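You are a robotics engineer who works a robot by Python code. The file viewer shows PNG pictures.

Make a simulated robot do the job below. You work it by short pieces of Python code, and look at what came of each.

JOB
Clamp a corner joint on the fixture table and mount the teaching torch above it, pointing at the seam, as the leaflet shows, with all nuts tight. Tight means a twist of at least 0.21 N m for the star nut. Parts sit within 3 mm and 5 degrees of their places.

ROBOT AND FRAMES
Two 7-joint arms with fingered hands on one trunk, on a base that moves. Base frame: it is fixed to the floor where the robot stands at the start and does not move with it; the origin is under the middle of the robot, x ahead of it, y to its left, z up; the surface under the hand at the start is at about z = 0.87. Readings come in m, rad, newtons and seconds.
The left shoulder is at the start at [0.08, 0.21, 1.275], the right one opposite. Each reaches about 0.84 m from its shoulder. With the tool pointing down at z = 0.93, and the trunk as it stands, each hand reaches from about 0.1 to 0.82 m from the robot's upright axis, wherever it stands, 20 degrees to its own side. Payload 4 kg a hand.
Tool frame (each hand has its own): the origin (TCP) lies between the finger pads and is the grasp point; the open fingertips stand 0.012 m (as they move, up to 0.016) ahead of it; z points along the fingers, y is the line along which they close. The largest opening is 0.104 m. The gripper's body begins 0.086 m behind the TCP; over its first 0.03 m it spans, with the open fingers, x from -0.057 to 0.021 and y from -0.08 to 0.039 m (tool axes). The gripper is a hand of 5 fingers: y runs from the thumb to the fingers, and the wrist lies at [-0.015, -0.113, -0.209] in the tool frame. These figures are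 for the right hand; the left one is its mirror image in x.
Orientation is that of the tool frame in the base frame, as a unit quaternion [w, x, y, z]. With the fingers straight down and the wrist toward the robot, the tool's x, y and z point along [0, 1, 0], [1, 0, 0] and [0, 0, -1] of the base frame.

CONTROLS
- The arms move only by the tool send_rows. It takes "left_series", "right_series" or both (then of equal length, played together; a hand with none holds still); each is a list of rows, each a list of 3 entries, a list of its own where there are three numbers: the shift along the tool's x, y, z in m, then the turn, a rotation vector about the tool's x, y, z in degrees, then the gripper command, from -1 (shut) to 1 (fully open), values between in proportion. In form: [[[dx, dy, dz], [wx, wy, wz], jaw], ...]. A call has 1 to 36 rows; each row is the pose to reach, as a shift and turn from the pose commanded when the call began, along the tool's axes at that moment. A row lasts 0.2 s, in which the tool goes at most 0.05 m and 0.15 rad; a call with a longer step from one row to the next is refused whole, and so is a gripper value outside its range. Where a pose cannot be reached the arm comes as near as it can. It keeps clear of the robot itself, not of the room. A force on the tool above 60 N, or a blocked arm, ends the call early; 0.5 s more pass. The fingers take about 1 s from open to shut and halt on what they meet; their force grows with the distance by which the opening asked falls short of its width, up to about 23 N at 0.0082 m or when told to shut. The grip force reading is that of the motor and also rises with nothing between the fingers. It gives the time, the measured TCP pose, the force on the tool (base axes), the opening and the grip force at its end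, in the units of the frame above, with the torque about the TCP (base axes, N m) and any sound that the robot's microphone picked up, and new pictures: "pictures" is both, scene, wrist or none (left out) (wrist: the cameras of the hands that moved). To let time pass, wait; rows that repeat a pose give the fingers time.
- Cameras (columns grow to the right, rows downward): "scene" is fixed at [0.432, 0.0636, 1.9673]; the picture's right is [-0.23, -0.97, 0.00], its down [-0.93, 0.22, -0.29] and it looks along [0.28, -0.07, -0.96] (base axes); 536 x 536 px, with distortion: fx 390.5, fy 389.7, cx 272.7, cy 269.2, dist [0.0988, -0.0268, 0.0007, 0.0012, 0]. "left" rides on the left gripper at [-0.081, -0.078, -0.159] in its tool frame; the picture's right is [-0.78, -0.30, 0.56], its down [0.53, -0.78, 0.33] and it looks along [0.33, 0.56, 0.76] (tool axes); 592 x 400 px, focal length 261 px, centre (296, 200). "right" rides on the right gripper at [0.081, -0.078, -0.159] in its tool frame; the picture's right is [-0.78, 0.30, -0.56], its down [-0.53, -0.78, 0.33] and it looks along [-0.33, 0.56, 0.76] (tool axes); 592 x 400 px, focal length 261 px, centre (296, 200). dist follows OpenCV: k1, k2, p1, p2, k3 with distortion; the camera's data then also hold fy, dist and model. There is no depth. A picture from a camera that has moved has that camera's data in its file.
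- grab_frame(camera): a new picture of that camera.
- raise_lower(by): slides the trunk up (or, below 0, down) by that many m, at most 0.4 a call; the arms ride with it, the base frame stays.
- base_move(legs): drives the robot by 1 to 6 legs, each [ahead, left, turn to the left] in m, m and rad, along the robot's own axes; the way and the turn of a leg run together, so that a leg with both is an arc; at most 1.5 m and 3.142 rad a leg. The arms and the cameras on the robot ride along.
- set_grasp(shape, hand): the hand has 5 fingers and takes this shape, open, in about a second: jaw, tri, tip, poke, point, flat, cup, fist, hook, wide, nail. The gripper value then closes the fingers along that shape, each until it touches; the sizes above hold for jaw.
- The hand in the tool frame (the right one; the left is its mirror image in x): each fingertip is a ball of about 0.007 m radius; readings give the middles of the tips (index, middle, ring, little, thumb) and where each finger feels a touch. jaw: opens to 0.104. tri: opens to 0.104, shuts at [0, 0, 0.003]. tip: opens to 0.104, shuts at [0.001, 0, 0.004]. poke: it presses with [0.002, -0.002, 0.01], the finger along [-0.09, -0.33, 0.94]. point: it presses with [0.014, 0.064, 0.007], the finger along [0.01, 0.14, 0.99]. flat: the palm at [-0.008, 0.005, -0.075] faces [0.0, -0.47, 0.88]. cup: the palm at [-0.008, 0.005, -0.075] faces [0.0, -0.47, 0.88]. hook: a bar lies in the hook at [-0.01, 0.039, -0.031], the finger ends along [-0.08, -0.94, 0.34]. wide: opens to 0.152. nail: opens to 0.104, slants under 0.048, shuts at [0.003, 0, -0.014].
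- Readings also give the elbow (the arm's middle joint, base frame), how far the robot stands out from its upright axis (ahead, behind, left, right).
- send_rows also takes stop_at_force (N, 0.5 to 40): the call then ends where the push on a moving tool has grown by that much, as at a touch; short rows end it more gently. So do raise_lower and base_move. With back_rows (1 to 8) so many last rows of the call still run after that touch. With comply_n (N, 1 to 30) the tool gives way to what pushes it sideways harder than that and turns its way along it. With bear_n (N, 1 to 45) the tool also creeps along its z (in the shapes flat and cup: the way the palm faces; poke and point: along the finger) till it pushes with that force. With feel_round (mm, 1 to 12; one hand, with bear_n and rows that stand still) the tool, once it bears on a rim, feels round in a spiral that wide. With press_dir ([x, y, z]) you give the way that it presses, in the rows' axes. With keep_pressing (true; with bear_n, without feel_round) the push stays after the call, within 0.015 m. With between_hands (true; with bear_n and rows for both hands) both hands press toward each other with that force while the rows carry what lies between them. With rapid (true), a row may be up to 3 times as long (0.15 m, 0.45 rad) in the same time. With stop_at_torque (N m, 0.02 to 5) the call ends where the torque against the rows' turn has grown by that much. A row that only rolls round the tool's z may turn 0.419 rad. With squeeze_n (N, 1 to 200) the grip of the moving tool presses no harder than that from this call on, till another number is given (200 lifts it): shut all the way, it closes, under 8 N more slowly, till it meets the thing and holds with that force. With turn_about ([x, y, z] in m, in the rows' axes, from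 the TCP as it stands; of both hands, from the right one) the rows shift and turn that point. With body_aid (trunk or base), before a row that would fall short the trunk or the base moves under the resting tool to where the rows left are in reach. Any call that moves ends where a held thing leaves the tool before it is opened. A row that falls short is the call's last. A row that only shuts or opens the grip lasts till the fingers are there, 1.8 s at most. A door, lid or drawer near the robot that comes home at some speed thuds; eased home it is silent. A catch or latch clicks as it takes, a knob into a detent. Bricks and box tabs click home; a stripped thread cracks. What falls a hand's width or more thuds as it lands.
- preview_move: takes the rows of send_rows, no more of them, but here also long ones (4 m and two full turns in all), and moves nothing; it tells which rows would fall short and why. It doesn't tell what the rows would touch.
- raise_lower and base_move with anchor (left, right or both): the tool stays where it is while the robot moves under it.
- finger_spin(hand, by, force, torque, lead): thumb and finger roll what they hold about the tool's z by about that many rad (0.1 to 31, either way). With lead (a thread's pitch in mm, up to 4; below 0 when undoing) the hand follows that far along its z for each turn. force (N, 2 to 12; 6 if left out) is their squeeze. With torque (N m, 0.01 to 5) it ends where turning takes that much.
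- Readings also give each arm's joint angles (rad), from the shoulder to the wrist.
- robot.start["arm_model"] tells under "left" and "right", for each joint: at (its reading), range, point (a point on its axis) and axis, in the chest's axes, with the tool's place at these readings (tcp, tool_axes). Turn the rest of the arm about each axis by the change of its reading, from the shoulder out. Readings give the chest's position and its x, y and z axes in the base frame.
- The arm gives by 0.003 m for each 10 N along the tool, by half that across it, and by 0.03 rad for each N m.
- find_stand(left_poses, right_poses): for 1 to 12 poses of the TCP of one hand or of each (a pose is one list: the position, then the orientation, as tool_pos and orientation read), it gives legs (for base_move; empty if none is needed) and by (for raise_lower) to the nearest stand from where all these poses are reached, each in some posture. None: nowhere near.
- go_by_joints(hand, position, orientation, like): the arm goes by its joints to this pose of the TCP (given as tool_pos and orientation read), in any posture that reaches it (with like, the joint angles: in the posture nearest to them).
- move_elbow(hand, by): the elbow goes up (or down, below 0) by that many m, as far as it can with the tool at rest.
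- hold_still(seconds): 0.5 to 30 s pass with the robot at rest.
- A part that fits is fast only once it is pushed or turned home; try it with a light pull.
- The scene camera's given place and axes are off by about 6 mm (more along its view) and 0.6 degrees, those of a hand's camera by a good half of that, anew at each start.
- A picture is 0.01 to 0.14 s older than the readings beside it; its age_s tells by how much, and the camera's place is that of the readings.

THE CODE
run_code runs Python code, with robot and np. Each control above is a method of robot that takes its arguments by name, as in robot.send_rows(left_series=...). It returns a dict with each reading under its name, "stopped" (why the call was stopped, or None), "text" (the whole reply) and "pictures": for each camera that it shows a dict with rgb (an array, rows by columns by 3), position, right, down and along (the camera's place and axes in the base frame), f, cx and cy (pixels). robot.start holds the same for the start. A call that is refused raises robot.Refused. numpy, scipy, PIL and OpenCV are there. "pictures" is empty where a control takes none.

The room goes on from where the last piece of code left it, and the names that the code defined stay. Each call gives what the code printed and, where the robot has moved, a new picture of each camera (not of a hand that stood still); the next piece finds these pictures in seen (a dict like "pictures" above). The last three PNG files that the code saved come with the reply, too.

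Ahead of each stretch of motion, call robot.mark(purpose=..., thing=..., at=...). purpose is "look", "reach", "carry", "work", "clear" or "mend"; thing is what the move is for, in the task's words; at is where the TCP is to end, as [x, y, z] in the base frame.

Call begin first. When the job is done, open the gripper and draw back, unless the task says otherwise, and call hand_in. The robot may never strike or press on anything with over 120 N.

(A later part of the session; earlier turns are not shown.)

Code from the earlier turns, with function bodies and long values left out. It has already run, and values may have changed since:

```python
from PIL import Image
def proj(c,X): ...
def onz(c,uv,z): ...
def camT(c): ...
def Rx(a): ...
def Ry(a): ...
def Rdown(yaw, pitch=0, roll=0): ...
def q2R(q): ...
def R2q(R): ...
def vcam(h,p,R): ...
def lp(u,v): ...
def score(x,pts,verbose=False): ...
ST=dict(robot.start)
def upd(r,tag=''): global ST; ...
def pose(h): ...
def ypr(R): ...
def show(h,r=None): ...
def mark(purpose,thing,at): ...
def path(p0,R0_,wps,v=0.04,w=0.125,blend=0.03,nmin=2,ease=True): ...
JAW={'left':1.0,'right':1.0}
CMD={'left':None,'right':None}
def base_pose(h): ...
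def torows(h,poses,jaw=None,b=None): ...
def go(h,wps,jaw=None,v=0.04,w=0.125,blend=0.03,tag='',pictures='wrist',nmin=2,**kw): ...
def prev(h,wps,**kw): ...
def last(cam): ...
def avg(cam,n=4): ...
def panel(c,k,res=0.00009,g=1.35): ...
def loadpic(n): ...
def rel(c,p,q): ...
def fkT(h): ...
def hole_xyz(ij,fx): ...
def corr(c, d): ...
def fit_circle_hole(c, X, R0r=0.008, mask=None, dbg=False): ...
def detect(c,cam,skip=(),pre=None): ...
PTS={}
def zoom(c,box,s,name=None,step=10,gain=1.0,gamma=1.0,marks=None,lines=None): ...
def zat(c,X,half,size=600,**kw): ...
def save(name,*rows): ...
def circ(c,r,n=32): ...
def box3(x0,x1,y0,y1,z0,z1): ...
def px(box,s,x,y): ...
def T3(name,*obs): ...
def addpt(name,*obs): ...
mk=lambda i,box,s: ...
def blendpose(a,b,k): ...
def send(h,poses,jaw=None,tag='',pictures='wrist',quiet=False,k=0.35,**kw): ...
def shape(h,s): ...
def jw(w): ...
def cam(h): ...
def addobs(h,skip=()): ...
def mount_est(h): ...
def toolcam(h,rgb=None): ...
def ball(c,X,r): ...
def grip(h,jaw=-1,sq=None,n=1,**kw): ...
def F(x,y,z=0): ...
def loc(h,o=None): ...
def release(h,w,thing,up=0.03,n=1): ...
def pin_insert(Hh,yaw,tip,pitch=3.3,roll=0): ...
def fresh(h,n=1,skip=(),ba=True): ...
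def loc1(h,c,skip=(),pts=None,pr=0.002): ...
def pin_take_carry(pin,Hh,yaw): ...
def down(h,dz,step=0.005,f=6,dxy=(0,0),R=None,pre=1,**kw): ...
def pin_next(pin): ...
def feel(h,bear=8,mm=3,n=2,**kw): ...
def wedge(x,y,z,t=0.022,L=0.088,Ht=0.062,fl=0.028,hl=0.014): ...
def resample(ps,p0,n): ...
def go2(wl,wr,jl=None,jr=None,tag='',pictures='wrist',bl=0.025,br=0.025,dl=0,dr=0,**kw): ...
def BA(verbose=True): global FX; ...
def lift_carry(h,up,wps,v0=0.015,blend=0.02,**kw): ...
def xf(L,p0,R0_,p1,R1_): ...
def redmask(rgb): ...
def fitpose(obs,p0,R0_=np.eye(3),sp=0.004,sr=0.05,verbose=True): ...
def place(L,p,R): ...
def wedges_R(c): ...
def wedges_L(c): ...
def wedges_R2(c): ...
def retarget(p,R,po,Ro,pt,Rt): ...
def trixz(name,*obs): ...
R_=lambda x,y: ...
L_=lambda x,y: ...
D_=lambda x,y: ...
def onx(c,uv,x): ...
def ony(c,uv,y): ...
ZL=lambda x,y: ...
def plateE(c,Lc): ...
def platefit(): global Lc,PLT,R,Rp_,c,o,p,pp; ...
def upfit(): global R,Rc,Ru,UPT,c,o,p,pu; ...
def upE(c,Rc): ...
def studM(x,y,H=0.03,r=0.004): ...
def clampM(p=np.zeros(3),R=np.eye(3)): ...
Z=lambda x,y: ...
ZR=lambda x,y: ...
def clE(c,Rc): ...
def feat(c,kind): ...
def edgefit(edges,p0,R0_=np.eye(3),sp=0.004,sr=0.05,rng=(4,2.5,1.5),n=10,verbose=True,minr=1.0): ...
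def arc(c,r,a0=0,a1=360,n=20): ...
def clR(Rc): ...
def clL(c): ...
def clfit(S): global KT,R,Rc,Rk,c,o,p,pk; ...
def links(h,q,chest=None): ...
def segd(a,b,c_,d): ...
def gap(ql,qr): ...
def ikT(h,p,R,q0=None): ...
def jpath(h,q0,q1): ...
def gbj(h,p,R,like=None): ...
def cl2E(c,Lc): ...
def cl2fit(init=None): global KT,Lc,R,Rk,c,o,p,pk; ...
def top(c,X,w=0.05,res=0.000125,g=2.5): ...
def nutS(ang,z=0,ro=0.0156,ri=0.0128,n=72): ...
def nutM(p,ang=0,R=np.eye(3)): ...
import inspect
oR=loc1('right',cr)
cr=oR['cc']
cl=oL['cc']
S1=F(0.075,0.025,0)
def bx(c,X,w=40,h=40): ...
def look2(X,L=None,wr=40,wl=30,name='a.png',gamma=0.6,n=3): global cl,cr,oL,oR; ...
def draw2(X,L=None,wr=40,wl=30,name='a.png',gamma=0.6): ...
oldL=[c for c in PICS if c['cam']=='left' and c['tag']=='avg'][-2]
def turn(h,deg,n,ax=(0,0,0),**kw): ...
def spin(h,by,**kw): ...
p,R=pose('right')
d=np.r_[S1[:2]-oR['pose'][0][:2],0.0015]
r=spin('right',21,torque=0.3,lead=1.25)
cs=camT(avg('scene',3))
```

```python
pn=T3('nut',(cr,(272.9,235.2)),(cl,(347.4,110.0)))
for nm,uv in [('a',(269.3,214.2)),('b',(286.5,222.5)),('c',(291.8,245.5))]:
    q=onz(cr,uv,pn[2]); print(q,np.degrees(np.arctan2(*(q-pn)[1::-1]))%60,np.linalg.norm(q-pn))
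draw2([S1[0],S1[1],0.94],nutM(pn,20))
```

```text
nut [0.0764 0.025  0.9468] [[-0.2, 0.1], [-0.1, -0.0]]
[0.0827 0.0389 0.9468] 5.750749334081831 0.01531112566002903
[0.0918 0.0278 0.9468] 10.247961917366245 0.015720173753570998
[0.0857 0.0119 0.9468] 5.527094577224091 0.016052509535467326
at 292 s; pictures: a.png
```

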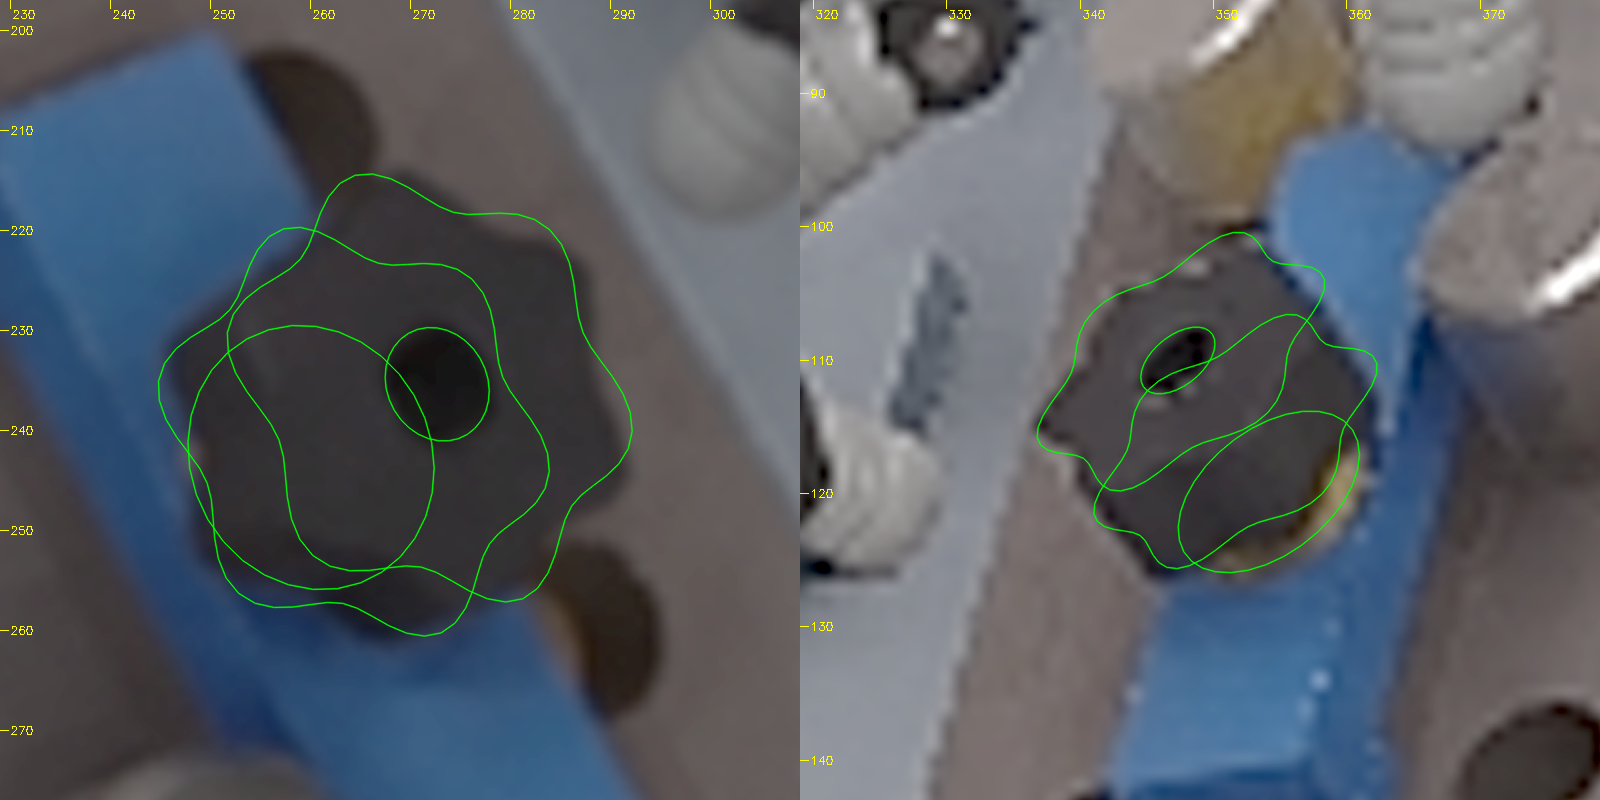

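```python
pc,Rc=oR['pose']; p,R=pose('right')
tgt=np.array([0.0768,0.0249,0.9452]); Rt=Rdown(37,1.0,0)
pp,RR=retarget(p,R,pc,Rc,tgt,Rt)
mark('work','star nut',tgt)
CMD['right']=None
r=go('right',[(pp,RR)],jaw=jw(0.042),v=0.012,nmin=4,pictures='none')
oR=loc1('right',camT(avg('right',2))); cr=oR['cc']
print(onz(cr,proj(cr,pn),pn[2]), oR['pose'][0]-pn)
zoom(cr,bx(cr,pn,50,50),8,gamma=0.6,name='a.png',lines=nutM(pn,7));
```

```text
t293.2 right p [0.0769 0.0234 0.9464] ypr [36.6  0.9  0.2] F [-0.1 -0.4  0.5] M [-0.01 -0.03  0.  ] w 0.0419 gf 0.1 q [-0.08  0.56 -0.46  1.52  0.29 -1.34 -0.04] stop: None
    right joints allow a turn about the tool's z of: [2.618, -2.094]
    meas-cmd mm [-0.4 -0.9 -1.4]  fk-cmd [-2.6 -0.   1.8]
  loc1 n=8 [0.0771 0.0247 0.9451] [36.6   0.98  0.18] d [-0.5 -0.4  0.5  0.5 -0.  -0.3]
[0.0764 0.025  0.9468] [ 0.0007 -0.0003 -0.0016]
at 293 s; pictures: scene, right, a.png
```

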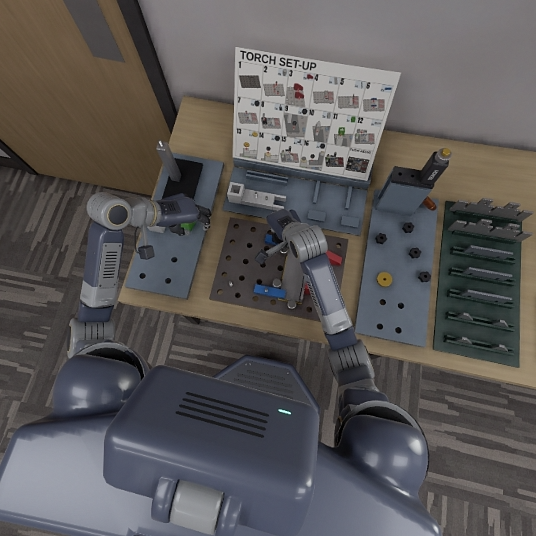

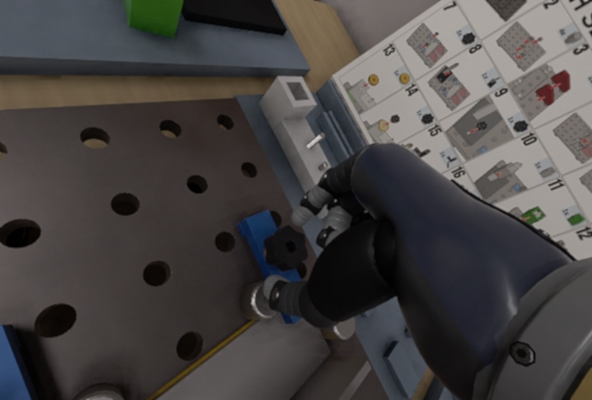

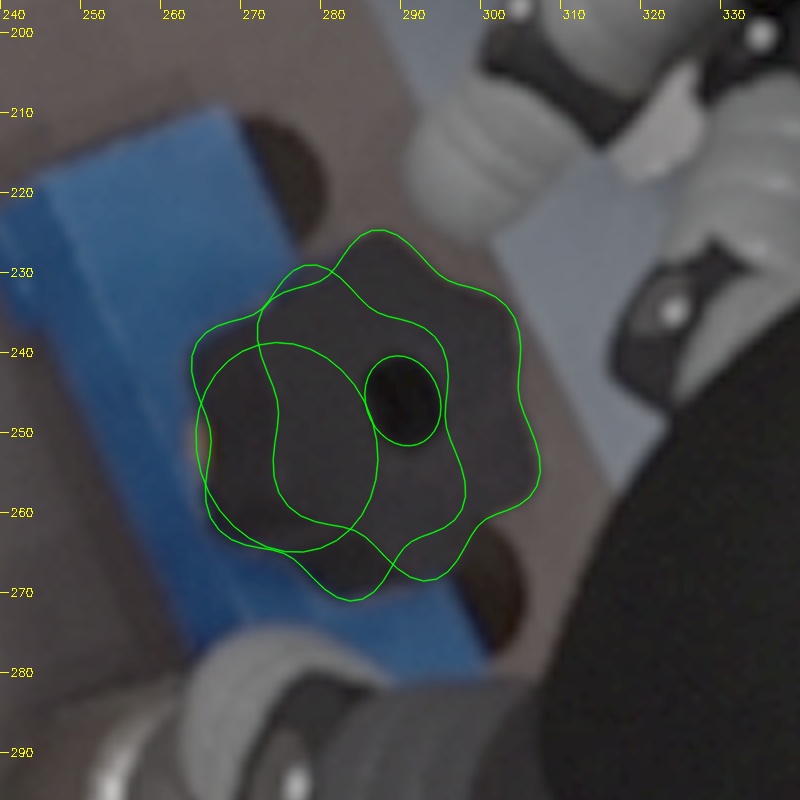

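```python
r=grip('right',-1,sq=200,pictures='none')
r=turn('right',45,15,stop_at_torque=0.3)
print(r['text'])
```

```text
t294.7 right p [0.0773 0.0233 0.946 ] ypr [36.6  1.1 -0. ] F [1.7 1.3 1. ] M [ 0.03 -0.05 -0.01] w 0.0231 gf 22.8 q [-0.08  0.55 -0.46  1.52  0.29 -1.34 -0.04] stop: None
    left_mean force: [0.01, -0.06, -0.21] | right_mean force: [0.54, 0.1, 0.37] | right_touch: [[0.0003, 0.0165, 0.0039], -, -, -, [0.0012, -0.0138, 0.0031]] | right joints allow a turn about the tool's z of: [2.618, -2.094]
    meas-cmd mm [ 0.1 -0.7 -1.3]  fk-cmd [-2.4  0.5  1.3]
    tips [[0.0012, 0.0193, 0.0045], [-0.0076, -0.0043, -0.0527], [-0.0252, -0.0074, -0.0603], [-0.0356, -0.0083, -0.0666], [-0.0001, -0.0185, 0.0036]]
t297.2 right p [0.0774 0.0247 0.9476] ypr [21.6  1.1  0.5] F [ 1.6  1.4 -0.8] M [ 0.02 -0.05  0.32] w 0.0223 gf 22.8 q [-0.16  0.53 -0.46  1.55  0.08 -1.37  0.27] stop: stopped in row 6 (right hand): the torque grew by the amount asked; the commanded pose is now the measured one
    right_touch: [[0.0026, 0.016, 0.0041], -, -, -, [-0.0015, -0.0149, 0.0023]] | right joints allow a turn about the tool's z of: [2.269, -2.269] | stopped in row 6 (right hand): the torque grew by the amount asked; the commanded pose is now the measured one
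t: 297.2
left_tool_pos: [0.8699, 0.1643, 1.0193]
left_orientation: [0.07, 0.994, 0.089, 0.008]
left_force: [-0.3, -0.3, 0.5]
left_wrist_torque: [0.01, 0.0, -0.01]
left_grip_width: 0.0333
left_gripper_force: 0.1
left_shape: tri
left_fingertips: [[-0.0088, 0.0239, 0.0043], [0.0089, 0.024, 0.0043], [0.0251, -0.0069, -0.0563], [0.0372, -0.0087, -0.0618], [0.0, -0.0247, 0.0033]]
left_joint angles: [1.082, 0.731, -0.908, 1.719, 1.241, -1.552, -0.731]
left_elbow: [0.6415, 0.4353, 1.0395]
right_tool_pos: [0.8256, -0.042, 0.9476]
right_orientation: [0.004, 0.727, 0.687, 0.01]
right_force: [2.0, 0.6, -0.8]
right_wrist_torque: [0.0, -0.05, 0.32]
right_grip_width: 0.0223
right_gripper_force: 22.8
right_shape: tip
right_fingertips: [[0.0031, 0.018, 0.0034], [-0.008, -0.0011, -0.0593], [-0.0244, -0.0035, -0.0655], [-0.0374, -0.0047, -0.071], [-0.0032, -0.0184, 0.0017]]
right_touch: [[0.0026, 0.016, 0.0041], -, -, -, [-0.0015, -0.0149, 0.0023]]
right_joint angles: [-0.157, 0.531, -0.461, 1.546, 0.075, -1.368, 0.271]
right_elbow: [0.4496, -0.1164, 1.006]
right joints allow a turn about the tool's z of: [2.269, -2.269]
trunk travel left (down, up): [-0.651, 0.189]
robot x, y, heading: [0.3343, 0.1542, -0.439]
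stands out: [0.572, 0.27, 0.451, 0.282]
chest position: [0.342, 0.1545, 1.2763]
chest axes: [[0.905, -0.4254, -0.003], [0.4254, 0.905, -0.0011], [0.0032, -0.0003, 1.0]]
stopped in row 6 (right hand): the torque grew by the amount asked; the commanded pose is now the measured one
at 297 s; pictures: scene, right
```

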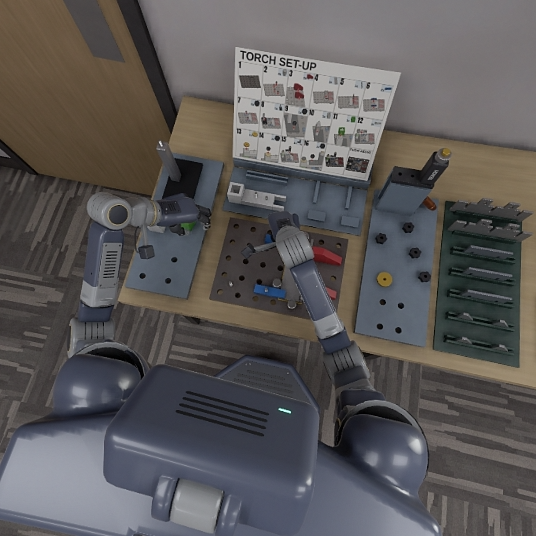

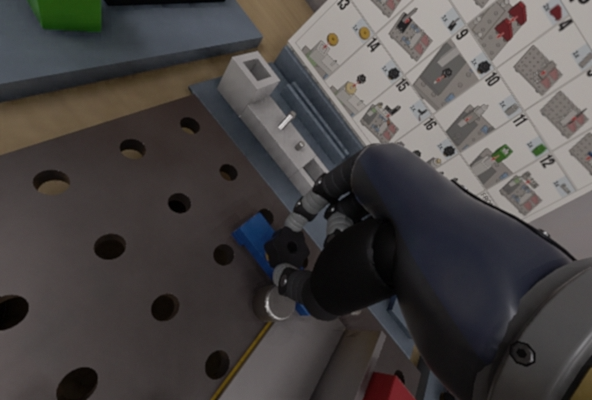

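```python
look2([S1[0],S1[1],0.94],nutM(pn,0),n=6)
oo=loc1('left',camT(oldL))['cc']
q=np.array([0.0797,0.0252,0.9612])
a=zoom(oo,(330,98,365,130),22,gamma=0.6,lines=[circ(q-[0,0,0.020],0.010),circ(q-[0,0,0.022],0.010)])
b=zoom(cl,(335,103,370,135),22,gamma=0.6,lines=[circ(pn-[0,0,0.020],0.010),circ(pn-[0,0,0.022],0.010)])
c_=zoom(oo,(330,98,365,130),22,gamma=0.6); d_=zoom(cl,(335,103,370,135),22,gamma=0.6)
Image.fromarray(np.vstack([np.hstack([a,b]),np.hstack([c_,d_])])).save('b.png')
```

```text
loc1 n=7 [0.077  0.0255 0.9449] [21.46  1.18  0.57] d [ 1.1  0.4  1.  -0.6  0.5  0.3]
  loc1 n=16 [0.03   0.2304 1.0197] [-54.88   7.88   0.16] d [-0.1  0.1  0.   0.1  0.   0.2]
  loc1 n=17 [0.0296 0.2303 1.0198] [-54.87   7.93   0.17] d [-0.9  0.3 -0.  -0.4 -1.2 -0.8]
at 297 s; pictures: a.png, b.png
```

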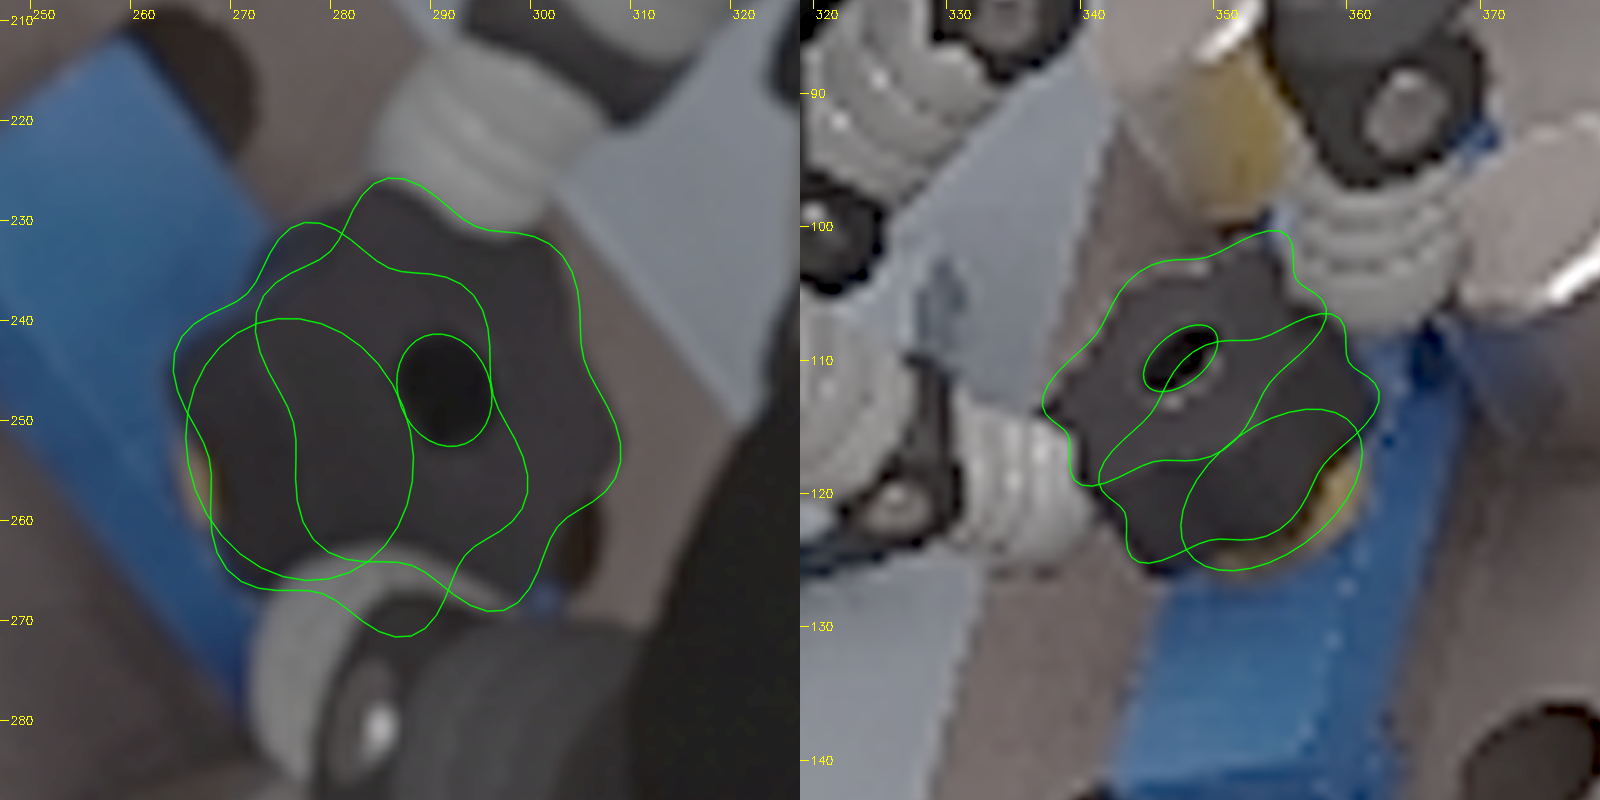

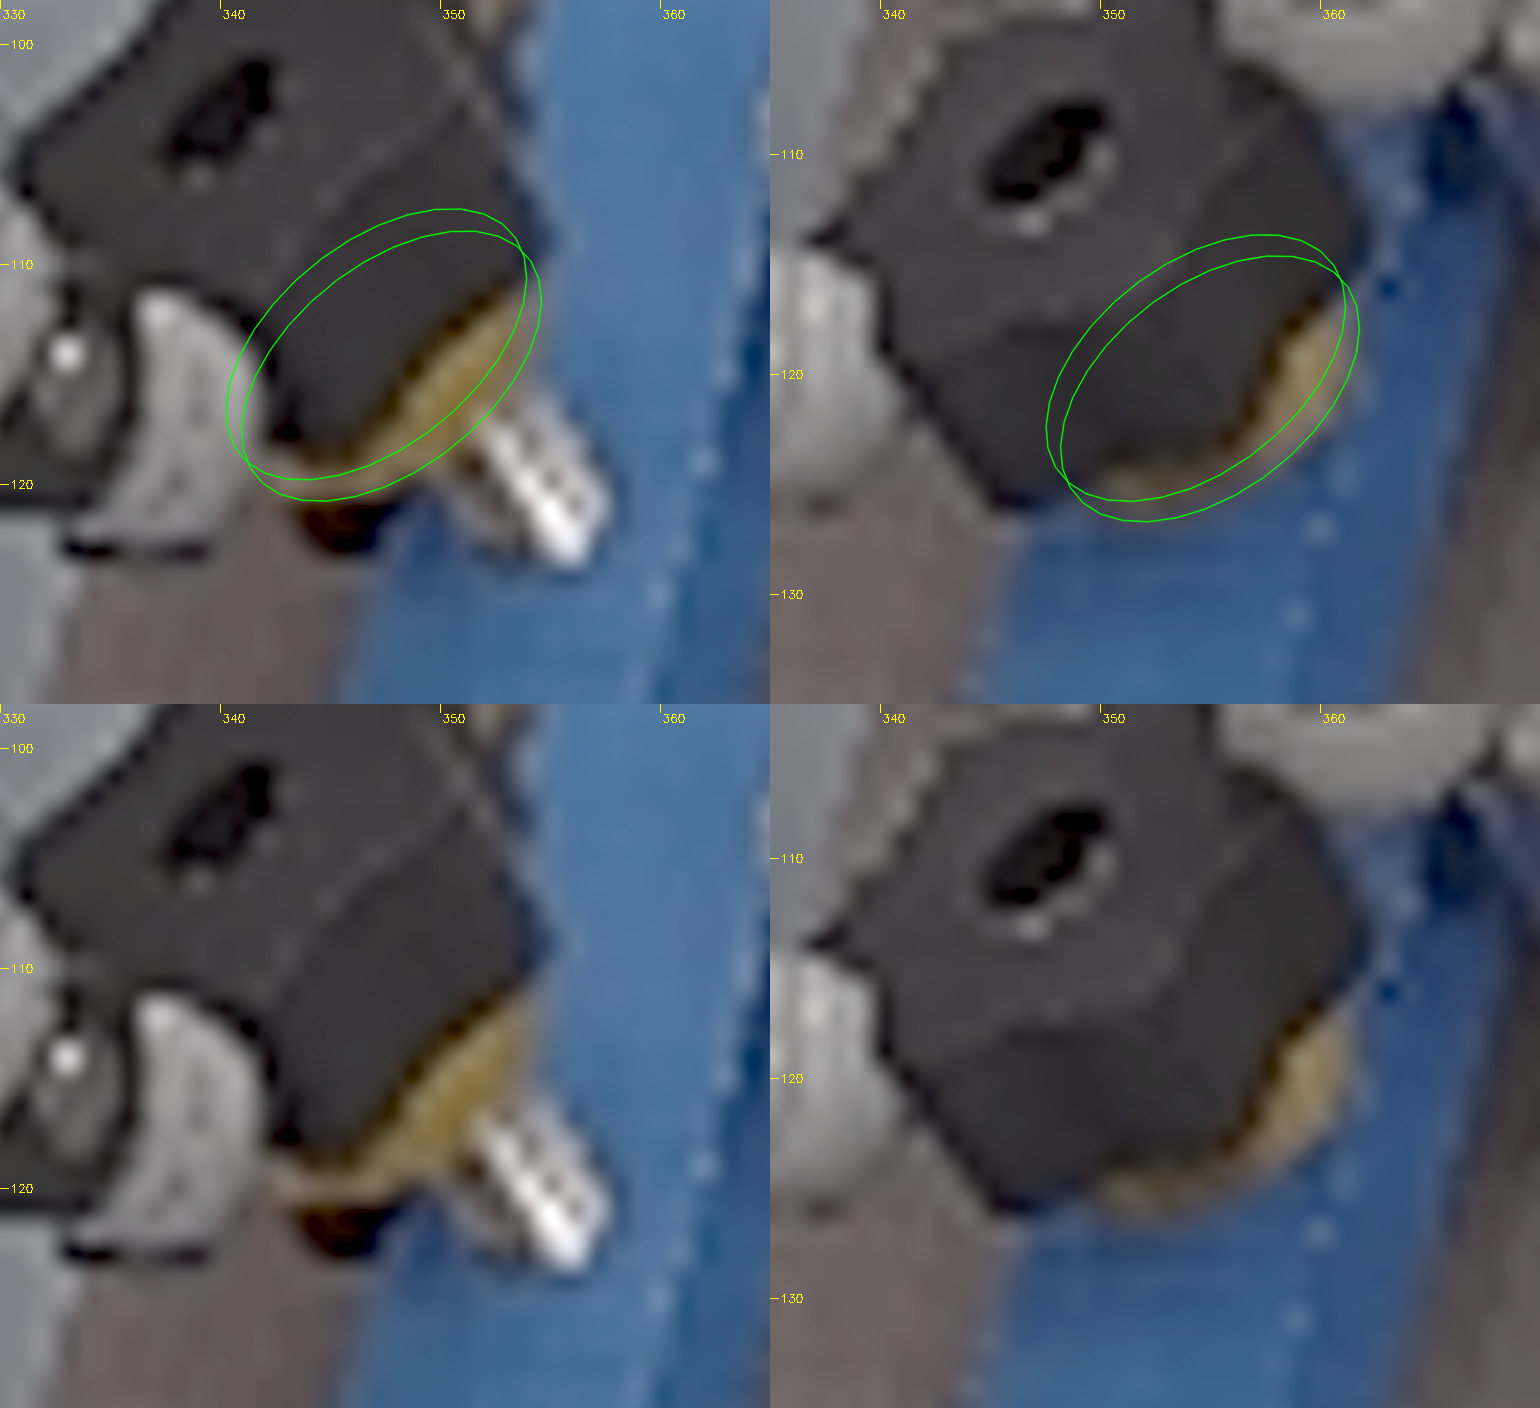

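```python
release('right',0.042,'star nut',up=0.05)
p,R=base_pose('right'); nb=np.array(PTS['nutB']); print(nb)
hov=np.array([nb[0],nb[1],0.918]); Rn=Rdown(58,1.5,0)
mark('reach','star nut',[nb[0],nb[1],0.892])
r=lift_carry('right',0.02,[(p+[0.0,-0.01,0.06],Rdown(26,1.5,0)),(np.array([0.135,-0.21,1.005]),Rdown(52,1.5,0)),(hov+[0,0,0.035],Rn),(hov,Rn)],v0=0.02,blend=0.03)
oR=loc1('right',camT(avg('right',3))); cr=oR['cc']
zoom(cr,bx(cr,nb,50,50),8,gamma=0.6,name='a.png',lines=nutM(nb,28));
```

```text
[ 0.1548 -0.2696  0.8922]
t302.5 right p [ 0.152  -0.2694  0.9179] ypr [57.7  1.6 -0. ] F [0.3 0.3 0.1] M [ 0.01 -0.   -0.01] w 0.0424 gf 0.1 q [ 0.44  0.81 -0.22  0.95  0.8  -1.52 -1.23] stop: None
    right joints allow a turn about the tool's z of: [3.316, -0.698]
    meas-cmd mm [-2.8  0.2 -0.1]  fk-cmd [-6.1  1.2  1.8]
  loc1 n=2 [ 0.1502 -0.2673  0.9159] [57.58  1.66 -0.1 ] d [ 0.2  1.1  0.   0.1 -0.   0. ]
at 303 s; pictures: scene, right, a.png
```

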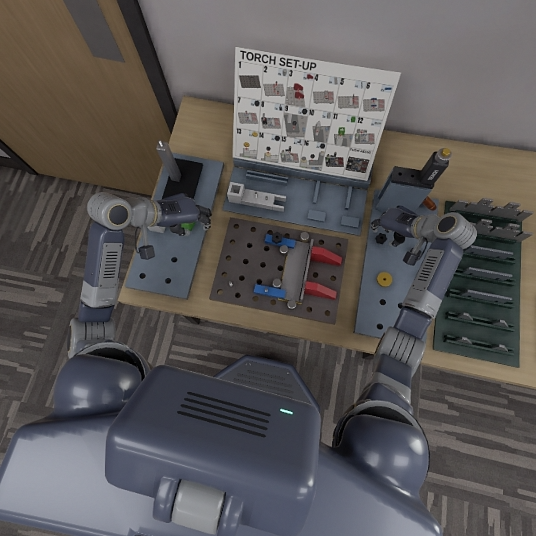

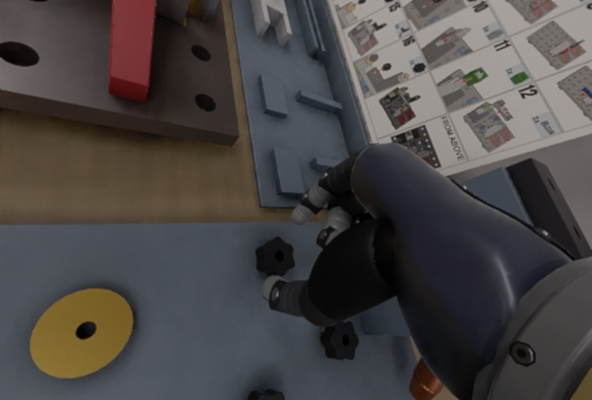

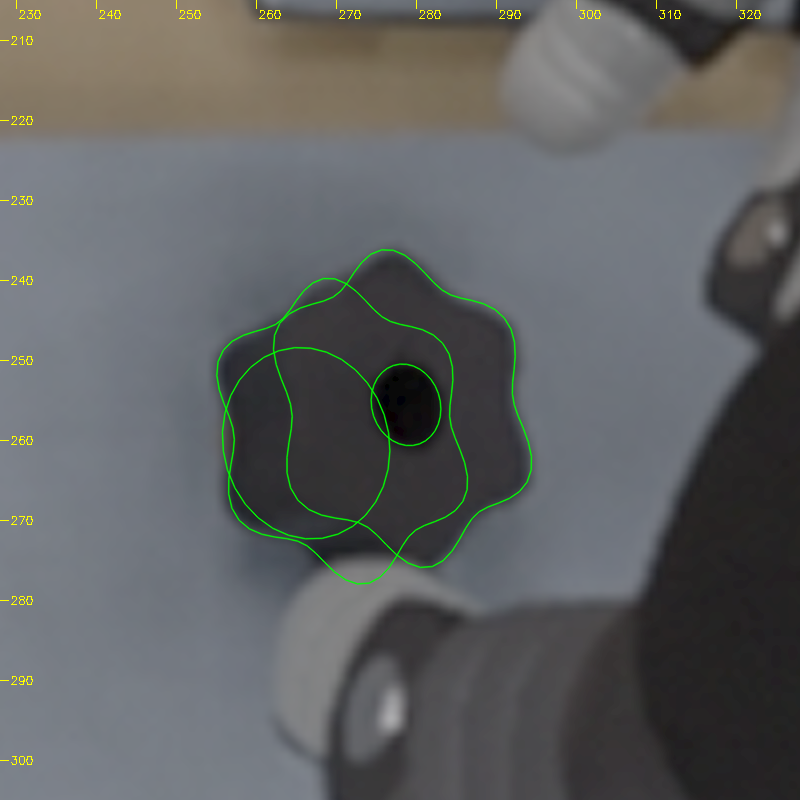

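```python
def goto_cam(h,o,tgt,Rt,jaw=None,v=0.015,via=None,**kw):
    pc,Rc=o['pose']; p,R=base_pose(h); pm,Rm=pose(h)
    pp,RR=retarget(p,R,pc,Rc,np.array(tgt,float),Rt)
    w=[(pp+[0,0,via],RR)] if via else []
    return go(h,w+[(pp,RR)],jaw=jaw,v=v,nmin=3,blend=0.006,**kw)
r=goto_cam('right',oR,nb-[0,0,0.001],Rn,via=0.013,pictures='none')
def nut_in_tool(c=None,ang=30,z0=-0.001,p0=None,name='a.png'):
    ct=toolcam('right',avg('right',3)['rgb']); return ct
oR=loc1('right',camT(avg('right',3))); cr=oR['cc']
zoom(cr,bx(cr,nb,50,50),8,gamma=0.6,name='a.png',lines=nutM(nb,28)+[circ(oR['pose'][0]+[0,0,0.001],0.002)]);
```

```text
t303.7 right p [ 0.1566 -0.2731  0.8927] ypr [58.1  1.8  0.1] F [-0.4  0.4 -1. ] M [-0.01 -0.02 -0.02] w 0.0424 gf 0.1 q [ 0.43  0.82 -0.22  0.84  0.81 -1.45 -1.3 ] stop: None
    right joints allow a turn about the tool's z of: [3.142, -0.524]
    meas-cmd mm [-1.7 -1.4 -0.6]  fk-cmd [-4.  -0.2  0.5]
  loc1 n=2 [ 0.1558 -0.2711  0.8908] [57.98  1.56  0.07] d [-0.2  0.   0.   0.   0.  -0. ]
at 304 s; pictures: scene, right, a.png
```

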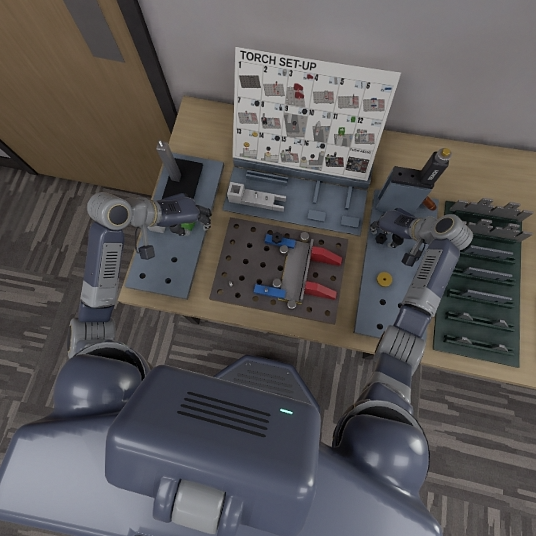

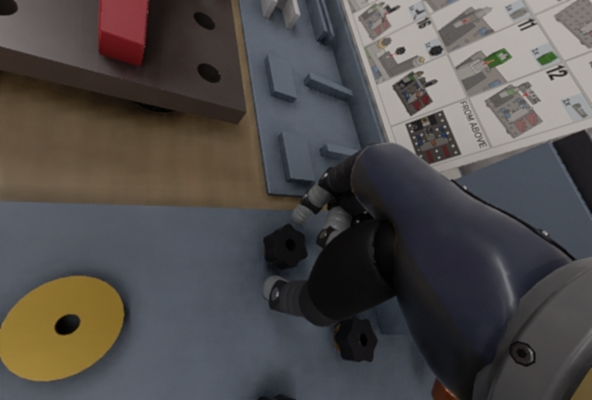

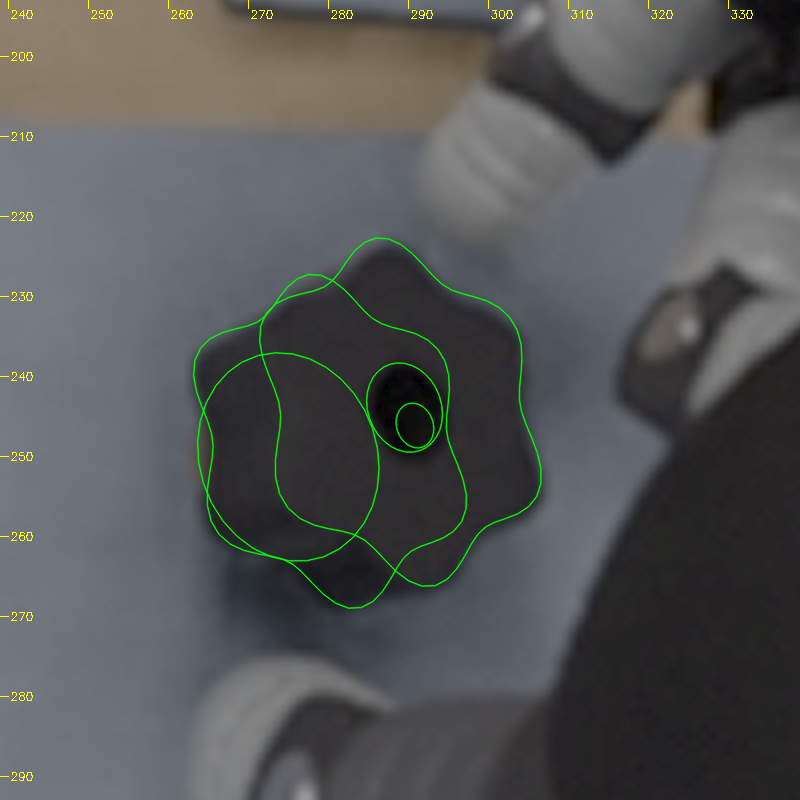

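```python
r=grip('right',-1,sq=10,pictures='none')
S2=F(-0.075,0.025,0); print(S2, proj(cl,S2+[0,0,0.04]), cl['position'])
for yaw in (30,45,58):
    q=ikT('right',np.array([S2[0],S2[1],0.963]),Rdown(yaw,1.5,0))
    print(yaw,q)
```

```text
t305.2 right p [ 0.1566 -0.273   0.8924] ypr [58.1  1.6  0.1] F [-0.3  0.9  0.2] M [ 0.02 -0.01  0.01] w 0.0255 gf 10.1 q [ 0.43  0.82 -0.22  0.84  0.8  -1.45 -1.3 ] stop: None
    left_mean force: [-0.08, 0.04, 0.06] | right_mean force: [-0.02, -0.16, 0.15] | right_touch: [[0.0003, 0.016, 0.0034], -, -, -, [0.0014, -0.0145, 0.0035]] | right joints allow a turn about the tool's z of: [3.142, -0.524]
    meas-cmd mm [-1.2 -0.8 -0.7]  fk-cmd [-3.2  0.6  0.5]
    tips [[-0.0002, 0.0202, 0.0036], [-0.0081, -0.0039, -0.0532], [-0.0254, -0.0073, -0.0611], [-0.0367, -0.0079, -0.0661], [0.0007, -0.0189, 0.0032]]
[-0.073   0.0249  0.9064] [489.3513  71.4409] [-0.0923  0.2654  1.1671]
30 (array([-0.3335,  1.1219, -1.0303,  0.84  ,  0.7005, -1.4373,  0.492 ]), np.float64(0.168), np.float64(0.425), array([-0.1118, -0.1429,  1.1362]))
45 (array([-0.2527,  1.0145, -0.7179,  0.84  ,  0.7644, -1.4154, -0.0791]), np.float64(0.164), np.float64(0.417), array([-0.1264, -0.1648,  1.1044]))
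58 (array([ 0.1702,  0.283 , -0.7524,  1.9759,  0.4334, -1.5261, -0.2645]), np.float64(0.0), np.float64(0.0), array([-0.3027, -0.238 ,  0.9835]))
at 305 s; pictures: scene, right
```

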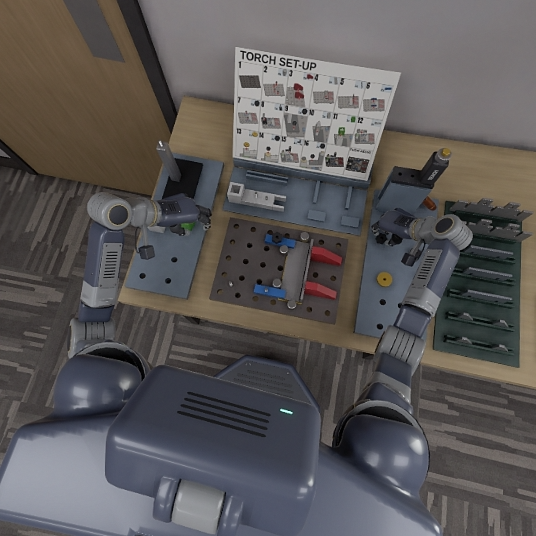

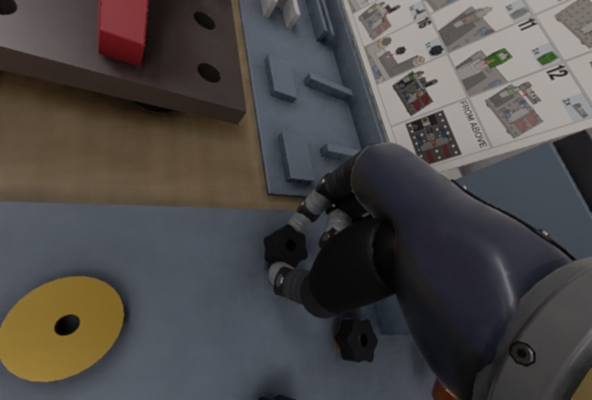

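```python
p,R=base_pose('right'); h2=np.array([S2[0],S2[1],0.970])
mark('carry','star nut',[S2[0],S2[1],0.9505])
wps=[(np.array([0.135,-0.245,1.005]),Rn),(np.array([-0.055,0.0,1.012]),Rn),(h2+[0,0,0.018],Rn),(h2,Rn)]
q=ikT('right',h2,Rn)[0]; print(gap(np.array(ST['left_joint angles']),q))
r=lift_carry('right',0.025,wps,v0=0.015,blend=0.025)
oR=loc1('right',camT(avg('right',3))); cr=oR['cc']; p=oR['pose'][0]
look2([S2[0],S2[1],0.95],nutM(p+[0,0,0.001],28)+[circ([S2[0],S2[1],0.9374],0.004),circ([S2[0],S2[1],0.9245],0.004)])
```

```text
[(np.float64(0.062), 'fing', 'hand'), (np.float64(0.071), 'fing', 'fing'), (np.float64(0.107), 'hand', 'hand')]
t309.7 right p [-0.0732  0.0262  0.9703] ypr [58.1  1.6  0.1] F [-0.2  0.8  0.1] M [0.04 0.02 0.03] w 0.0254 gf 9.9 q [-0.03  0.26 -0.53  1.99  0.4  -1.57 -0.3 ] stop: None
    right_touch: [[0.0002, 0.0156, 0.0038], -, -, -, [0.0013, -0.0131, 0.0032]] | right joints allow a turn about the tool's z of: [1.396, -3.491]
    meas-cmd mm [-0.2  1.3  0.3]  fk-cmd [-2.8  2.7  1.4]
  loc1 n=8 [-0.0733  0.0282  0.9683] [57.96  1.55  0.06] d [-0.2 -0.1  1.3  0.  -0.5  0.3]
  loc1 n=8 [-0.0733  0.0282  0.9683] [57.97  1.56  0.06] d [-0.2 -0.   1.3 -0.2 -0.5  0.3]
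  loc1 n=16 [0.0296 0.2305 1.0197] [-54.89   7.96   0.16] d [-0.3 -0.6  0.1  1.4 -0.2  0.8]
at 310 s; pictures: scene, right, a.png
```

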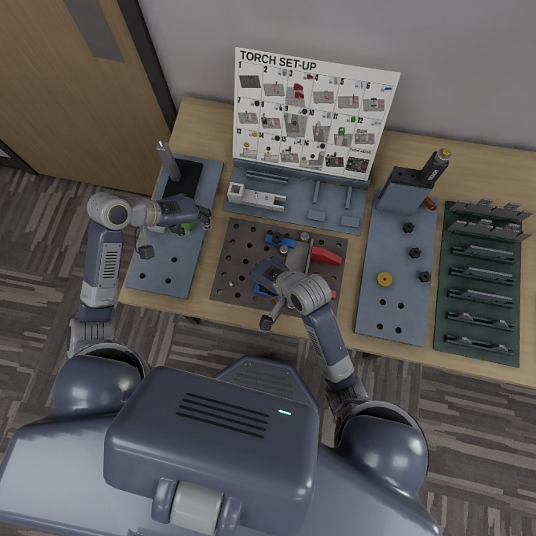

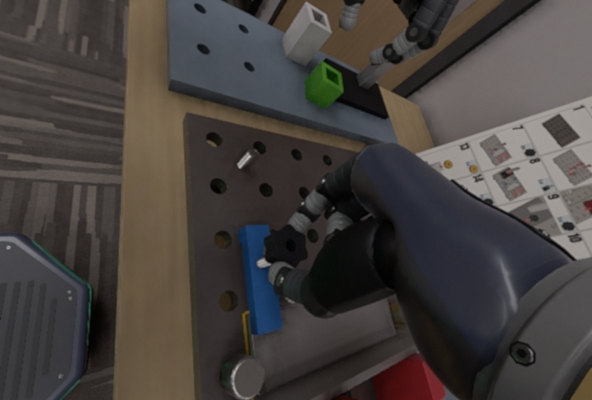

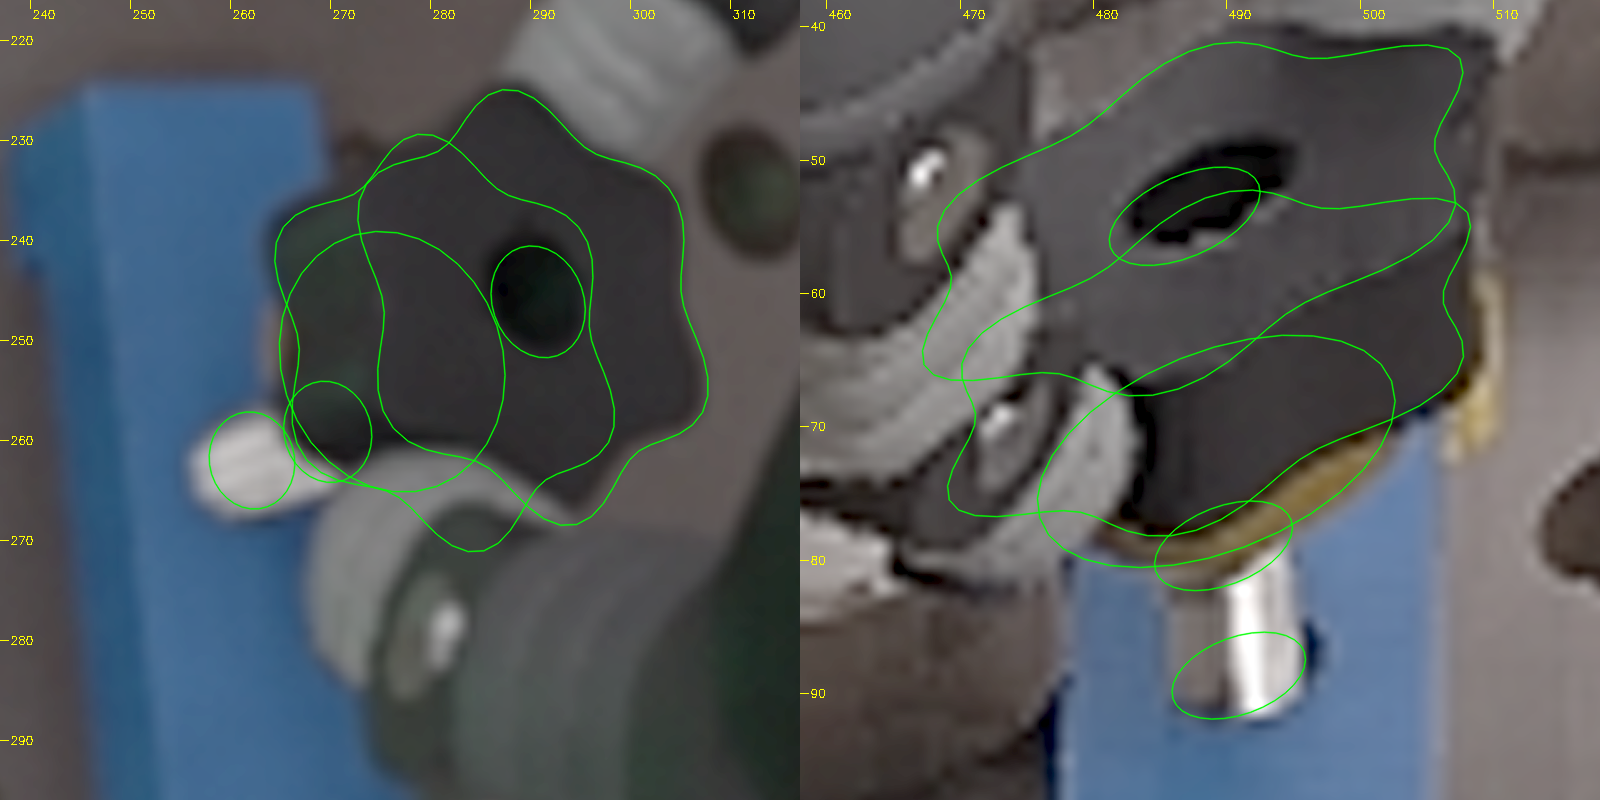

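```python
pn=T3('nut',(cr,(290.5,244.8)),(cl,(488.6,52.4)))
d=S2[:2]+[-0.0003,0]-pn[:2]; print(d, pn-oR['pose'][0])
p,R=base_pose('right'); dz=pn[2]-0.9625
r=go('right',[(p+np.r_[d,-dz],R)],v=0.004,nmin=3,pictures='none')
look2([S2[0],S2[1],0.95],[circ([S2[0],S2[1],0.9625],0.004),circ([S2[0],S2[1],0.9405],0.010),circ([S2[0],S2[1],0.9245],0.004)])
```

```text
nut [-0.0747  0.0288  0.9711] [[-0.1, -0.0], [-0.1, -0.0]]
[ 0.0014 -0.0039] [-0.0014  0.0006  0.0028]
t311.0 right p [-0.0706  0.0229  0.9611] ypr [58.1  1.6  0.1] F [ 0.2 -0.1  0.2] M [0.02 0.05 0.02] w 0.0254 gf 9.8 q [-0.01  0.23 -0.52  1.98  0.39 -1.55 -0.34] stop: None
    right_touch: [[0.0004, 0.0163, 0.0035], -, -, -, [0.0009, -0.0134, 0.003]] | right joints allow a turn about the tool's z of: [1.396, -3.491]
    meas-cmd mm [ 1.1  1.4 -0.4]  fk-cmd [-3.2  0.8  0.5]
  loc1 n=9 [-0.0724  0.023   0.9593] [58.02  1.54  0.02] d [-0.1 -0.3  1.   0.7 -1.1 -1.6]
  loc1 n=16 [0.0296 0.2305 1.0197] [-54.89   7.96   0.15] d [-0.2 -0.7  0.1  1.4 -0.2  0.8]
at 311 s; pictures: scene, right, a.png
```

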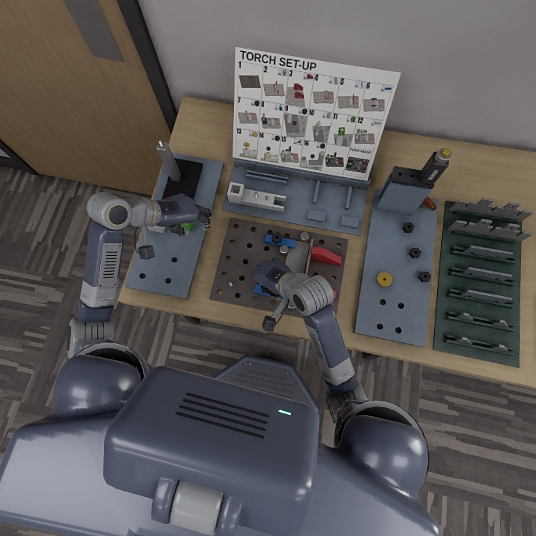

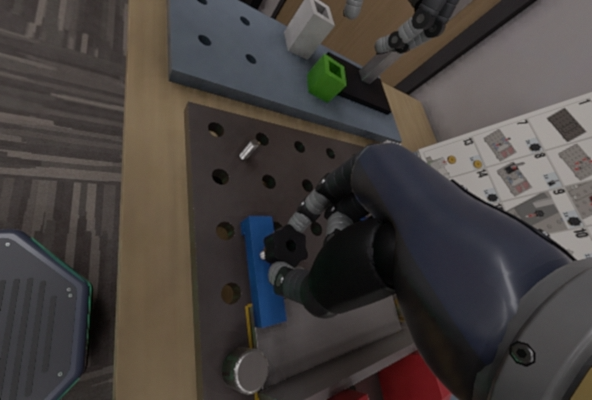

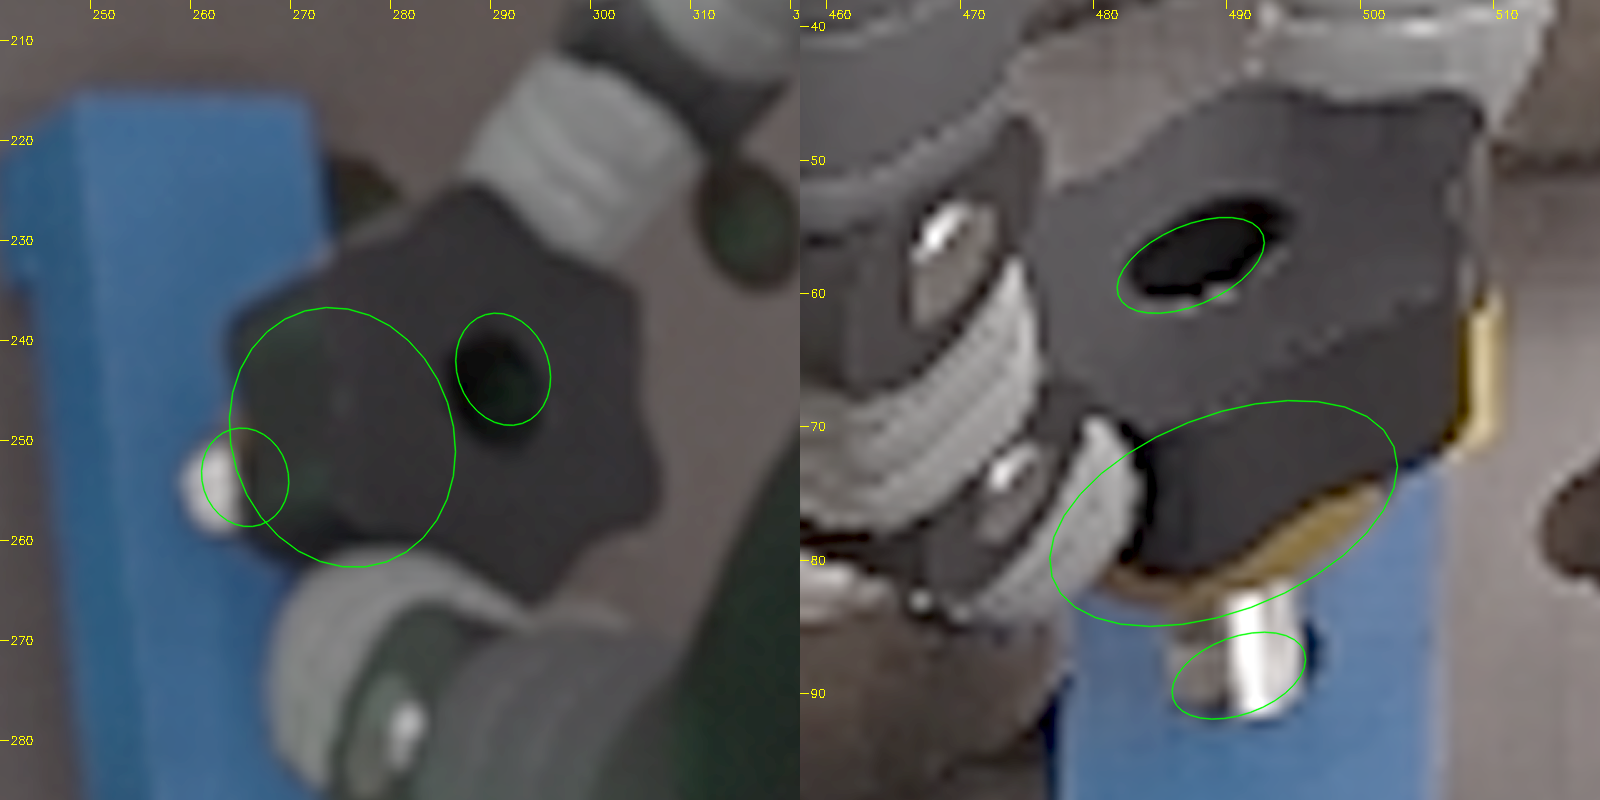

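```python
pn=T3('nut',(cr,(290.6,244.9)),(cl,(488.7,56.6)))
d=S2[:2]+[-0.0003,0]-pn[:2]; print(d)
r=down('right',0.015,0.003,3,dxy=d*0.8,pre=1,pictures='none')
look2([S2[0],S2[1],0.945],[circ([S2[0],S2[1],0.9504],0.004),circ([S2[0],S2[1],0.9284],0.010)])
```

```text
nut [-0.0739  0.0236  0.9623] [[-0.2, -0.0], [-0.1, -0.1]]
[0.0006 0.0014]
t312.9 right p [-0.0714  0.0245  0.9491] ypr [58.1  1.6  0.1] F [-0.2 -0.3  0.2] M [-0.    0.01  0.02] w 0.0262 gf 10.4 q [-0.    0.21 -0.53  1.96  0.39 -1.51 -0.36] stop: stopped in row 6 (right hand): the force on the tool changed by as much as was asked; the commanded pose now lies on the row's line, as far along as the tool got
    right_touch: [[0.0003, 0.0156, 0.0028], -, -, -, [0.0015, -0.0139, 0.0027]] | right joints allow a turn about the tool's z of: [1.571, -3.316] | stopped in row 6 (right hand): the force on the tool changed by as much as was asked; the commanded pose now lies on the row's line, as far along as the tool got
    meas-cmd mm [-0.6  1.5  2.7]  fk-cmd [-2.8  0.7  3.7]
  loc1 n=8 [-0.0711  0.0243  0.9469] [58.03  1.62  0.02] d [ 1.3  0.1  1.3  0.4 -0.6  0.1]
  loc1 n=16 [0.0296 0.2306 1.0196] [-54.88   7.98   0.14] d [-0.2 -0.7  0.1  1.2 -0.1  0.8]
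at 313 s; pictures: scene, right, a.png
```

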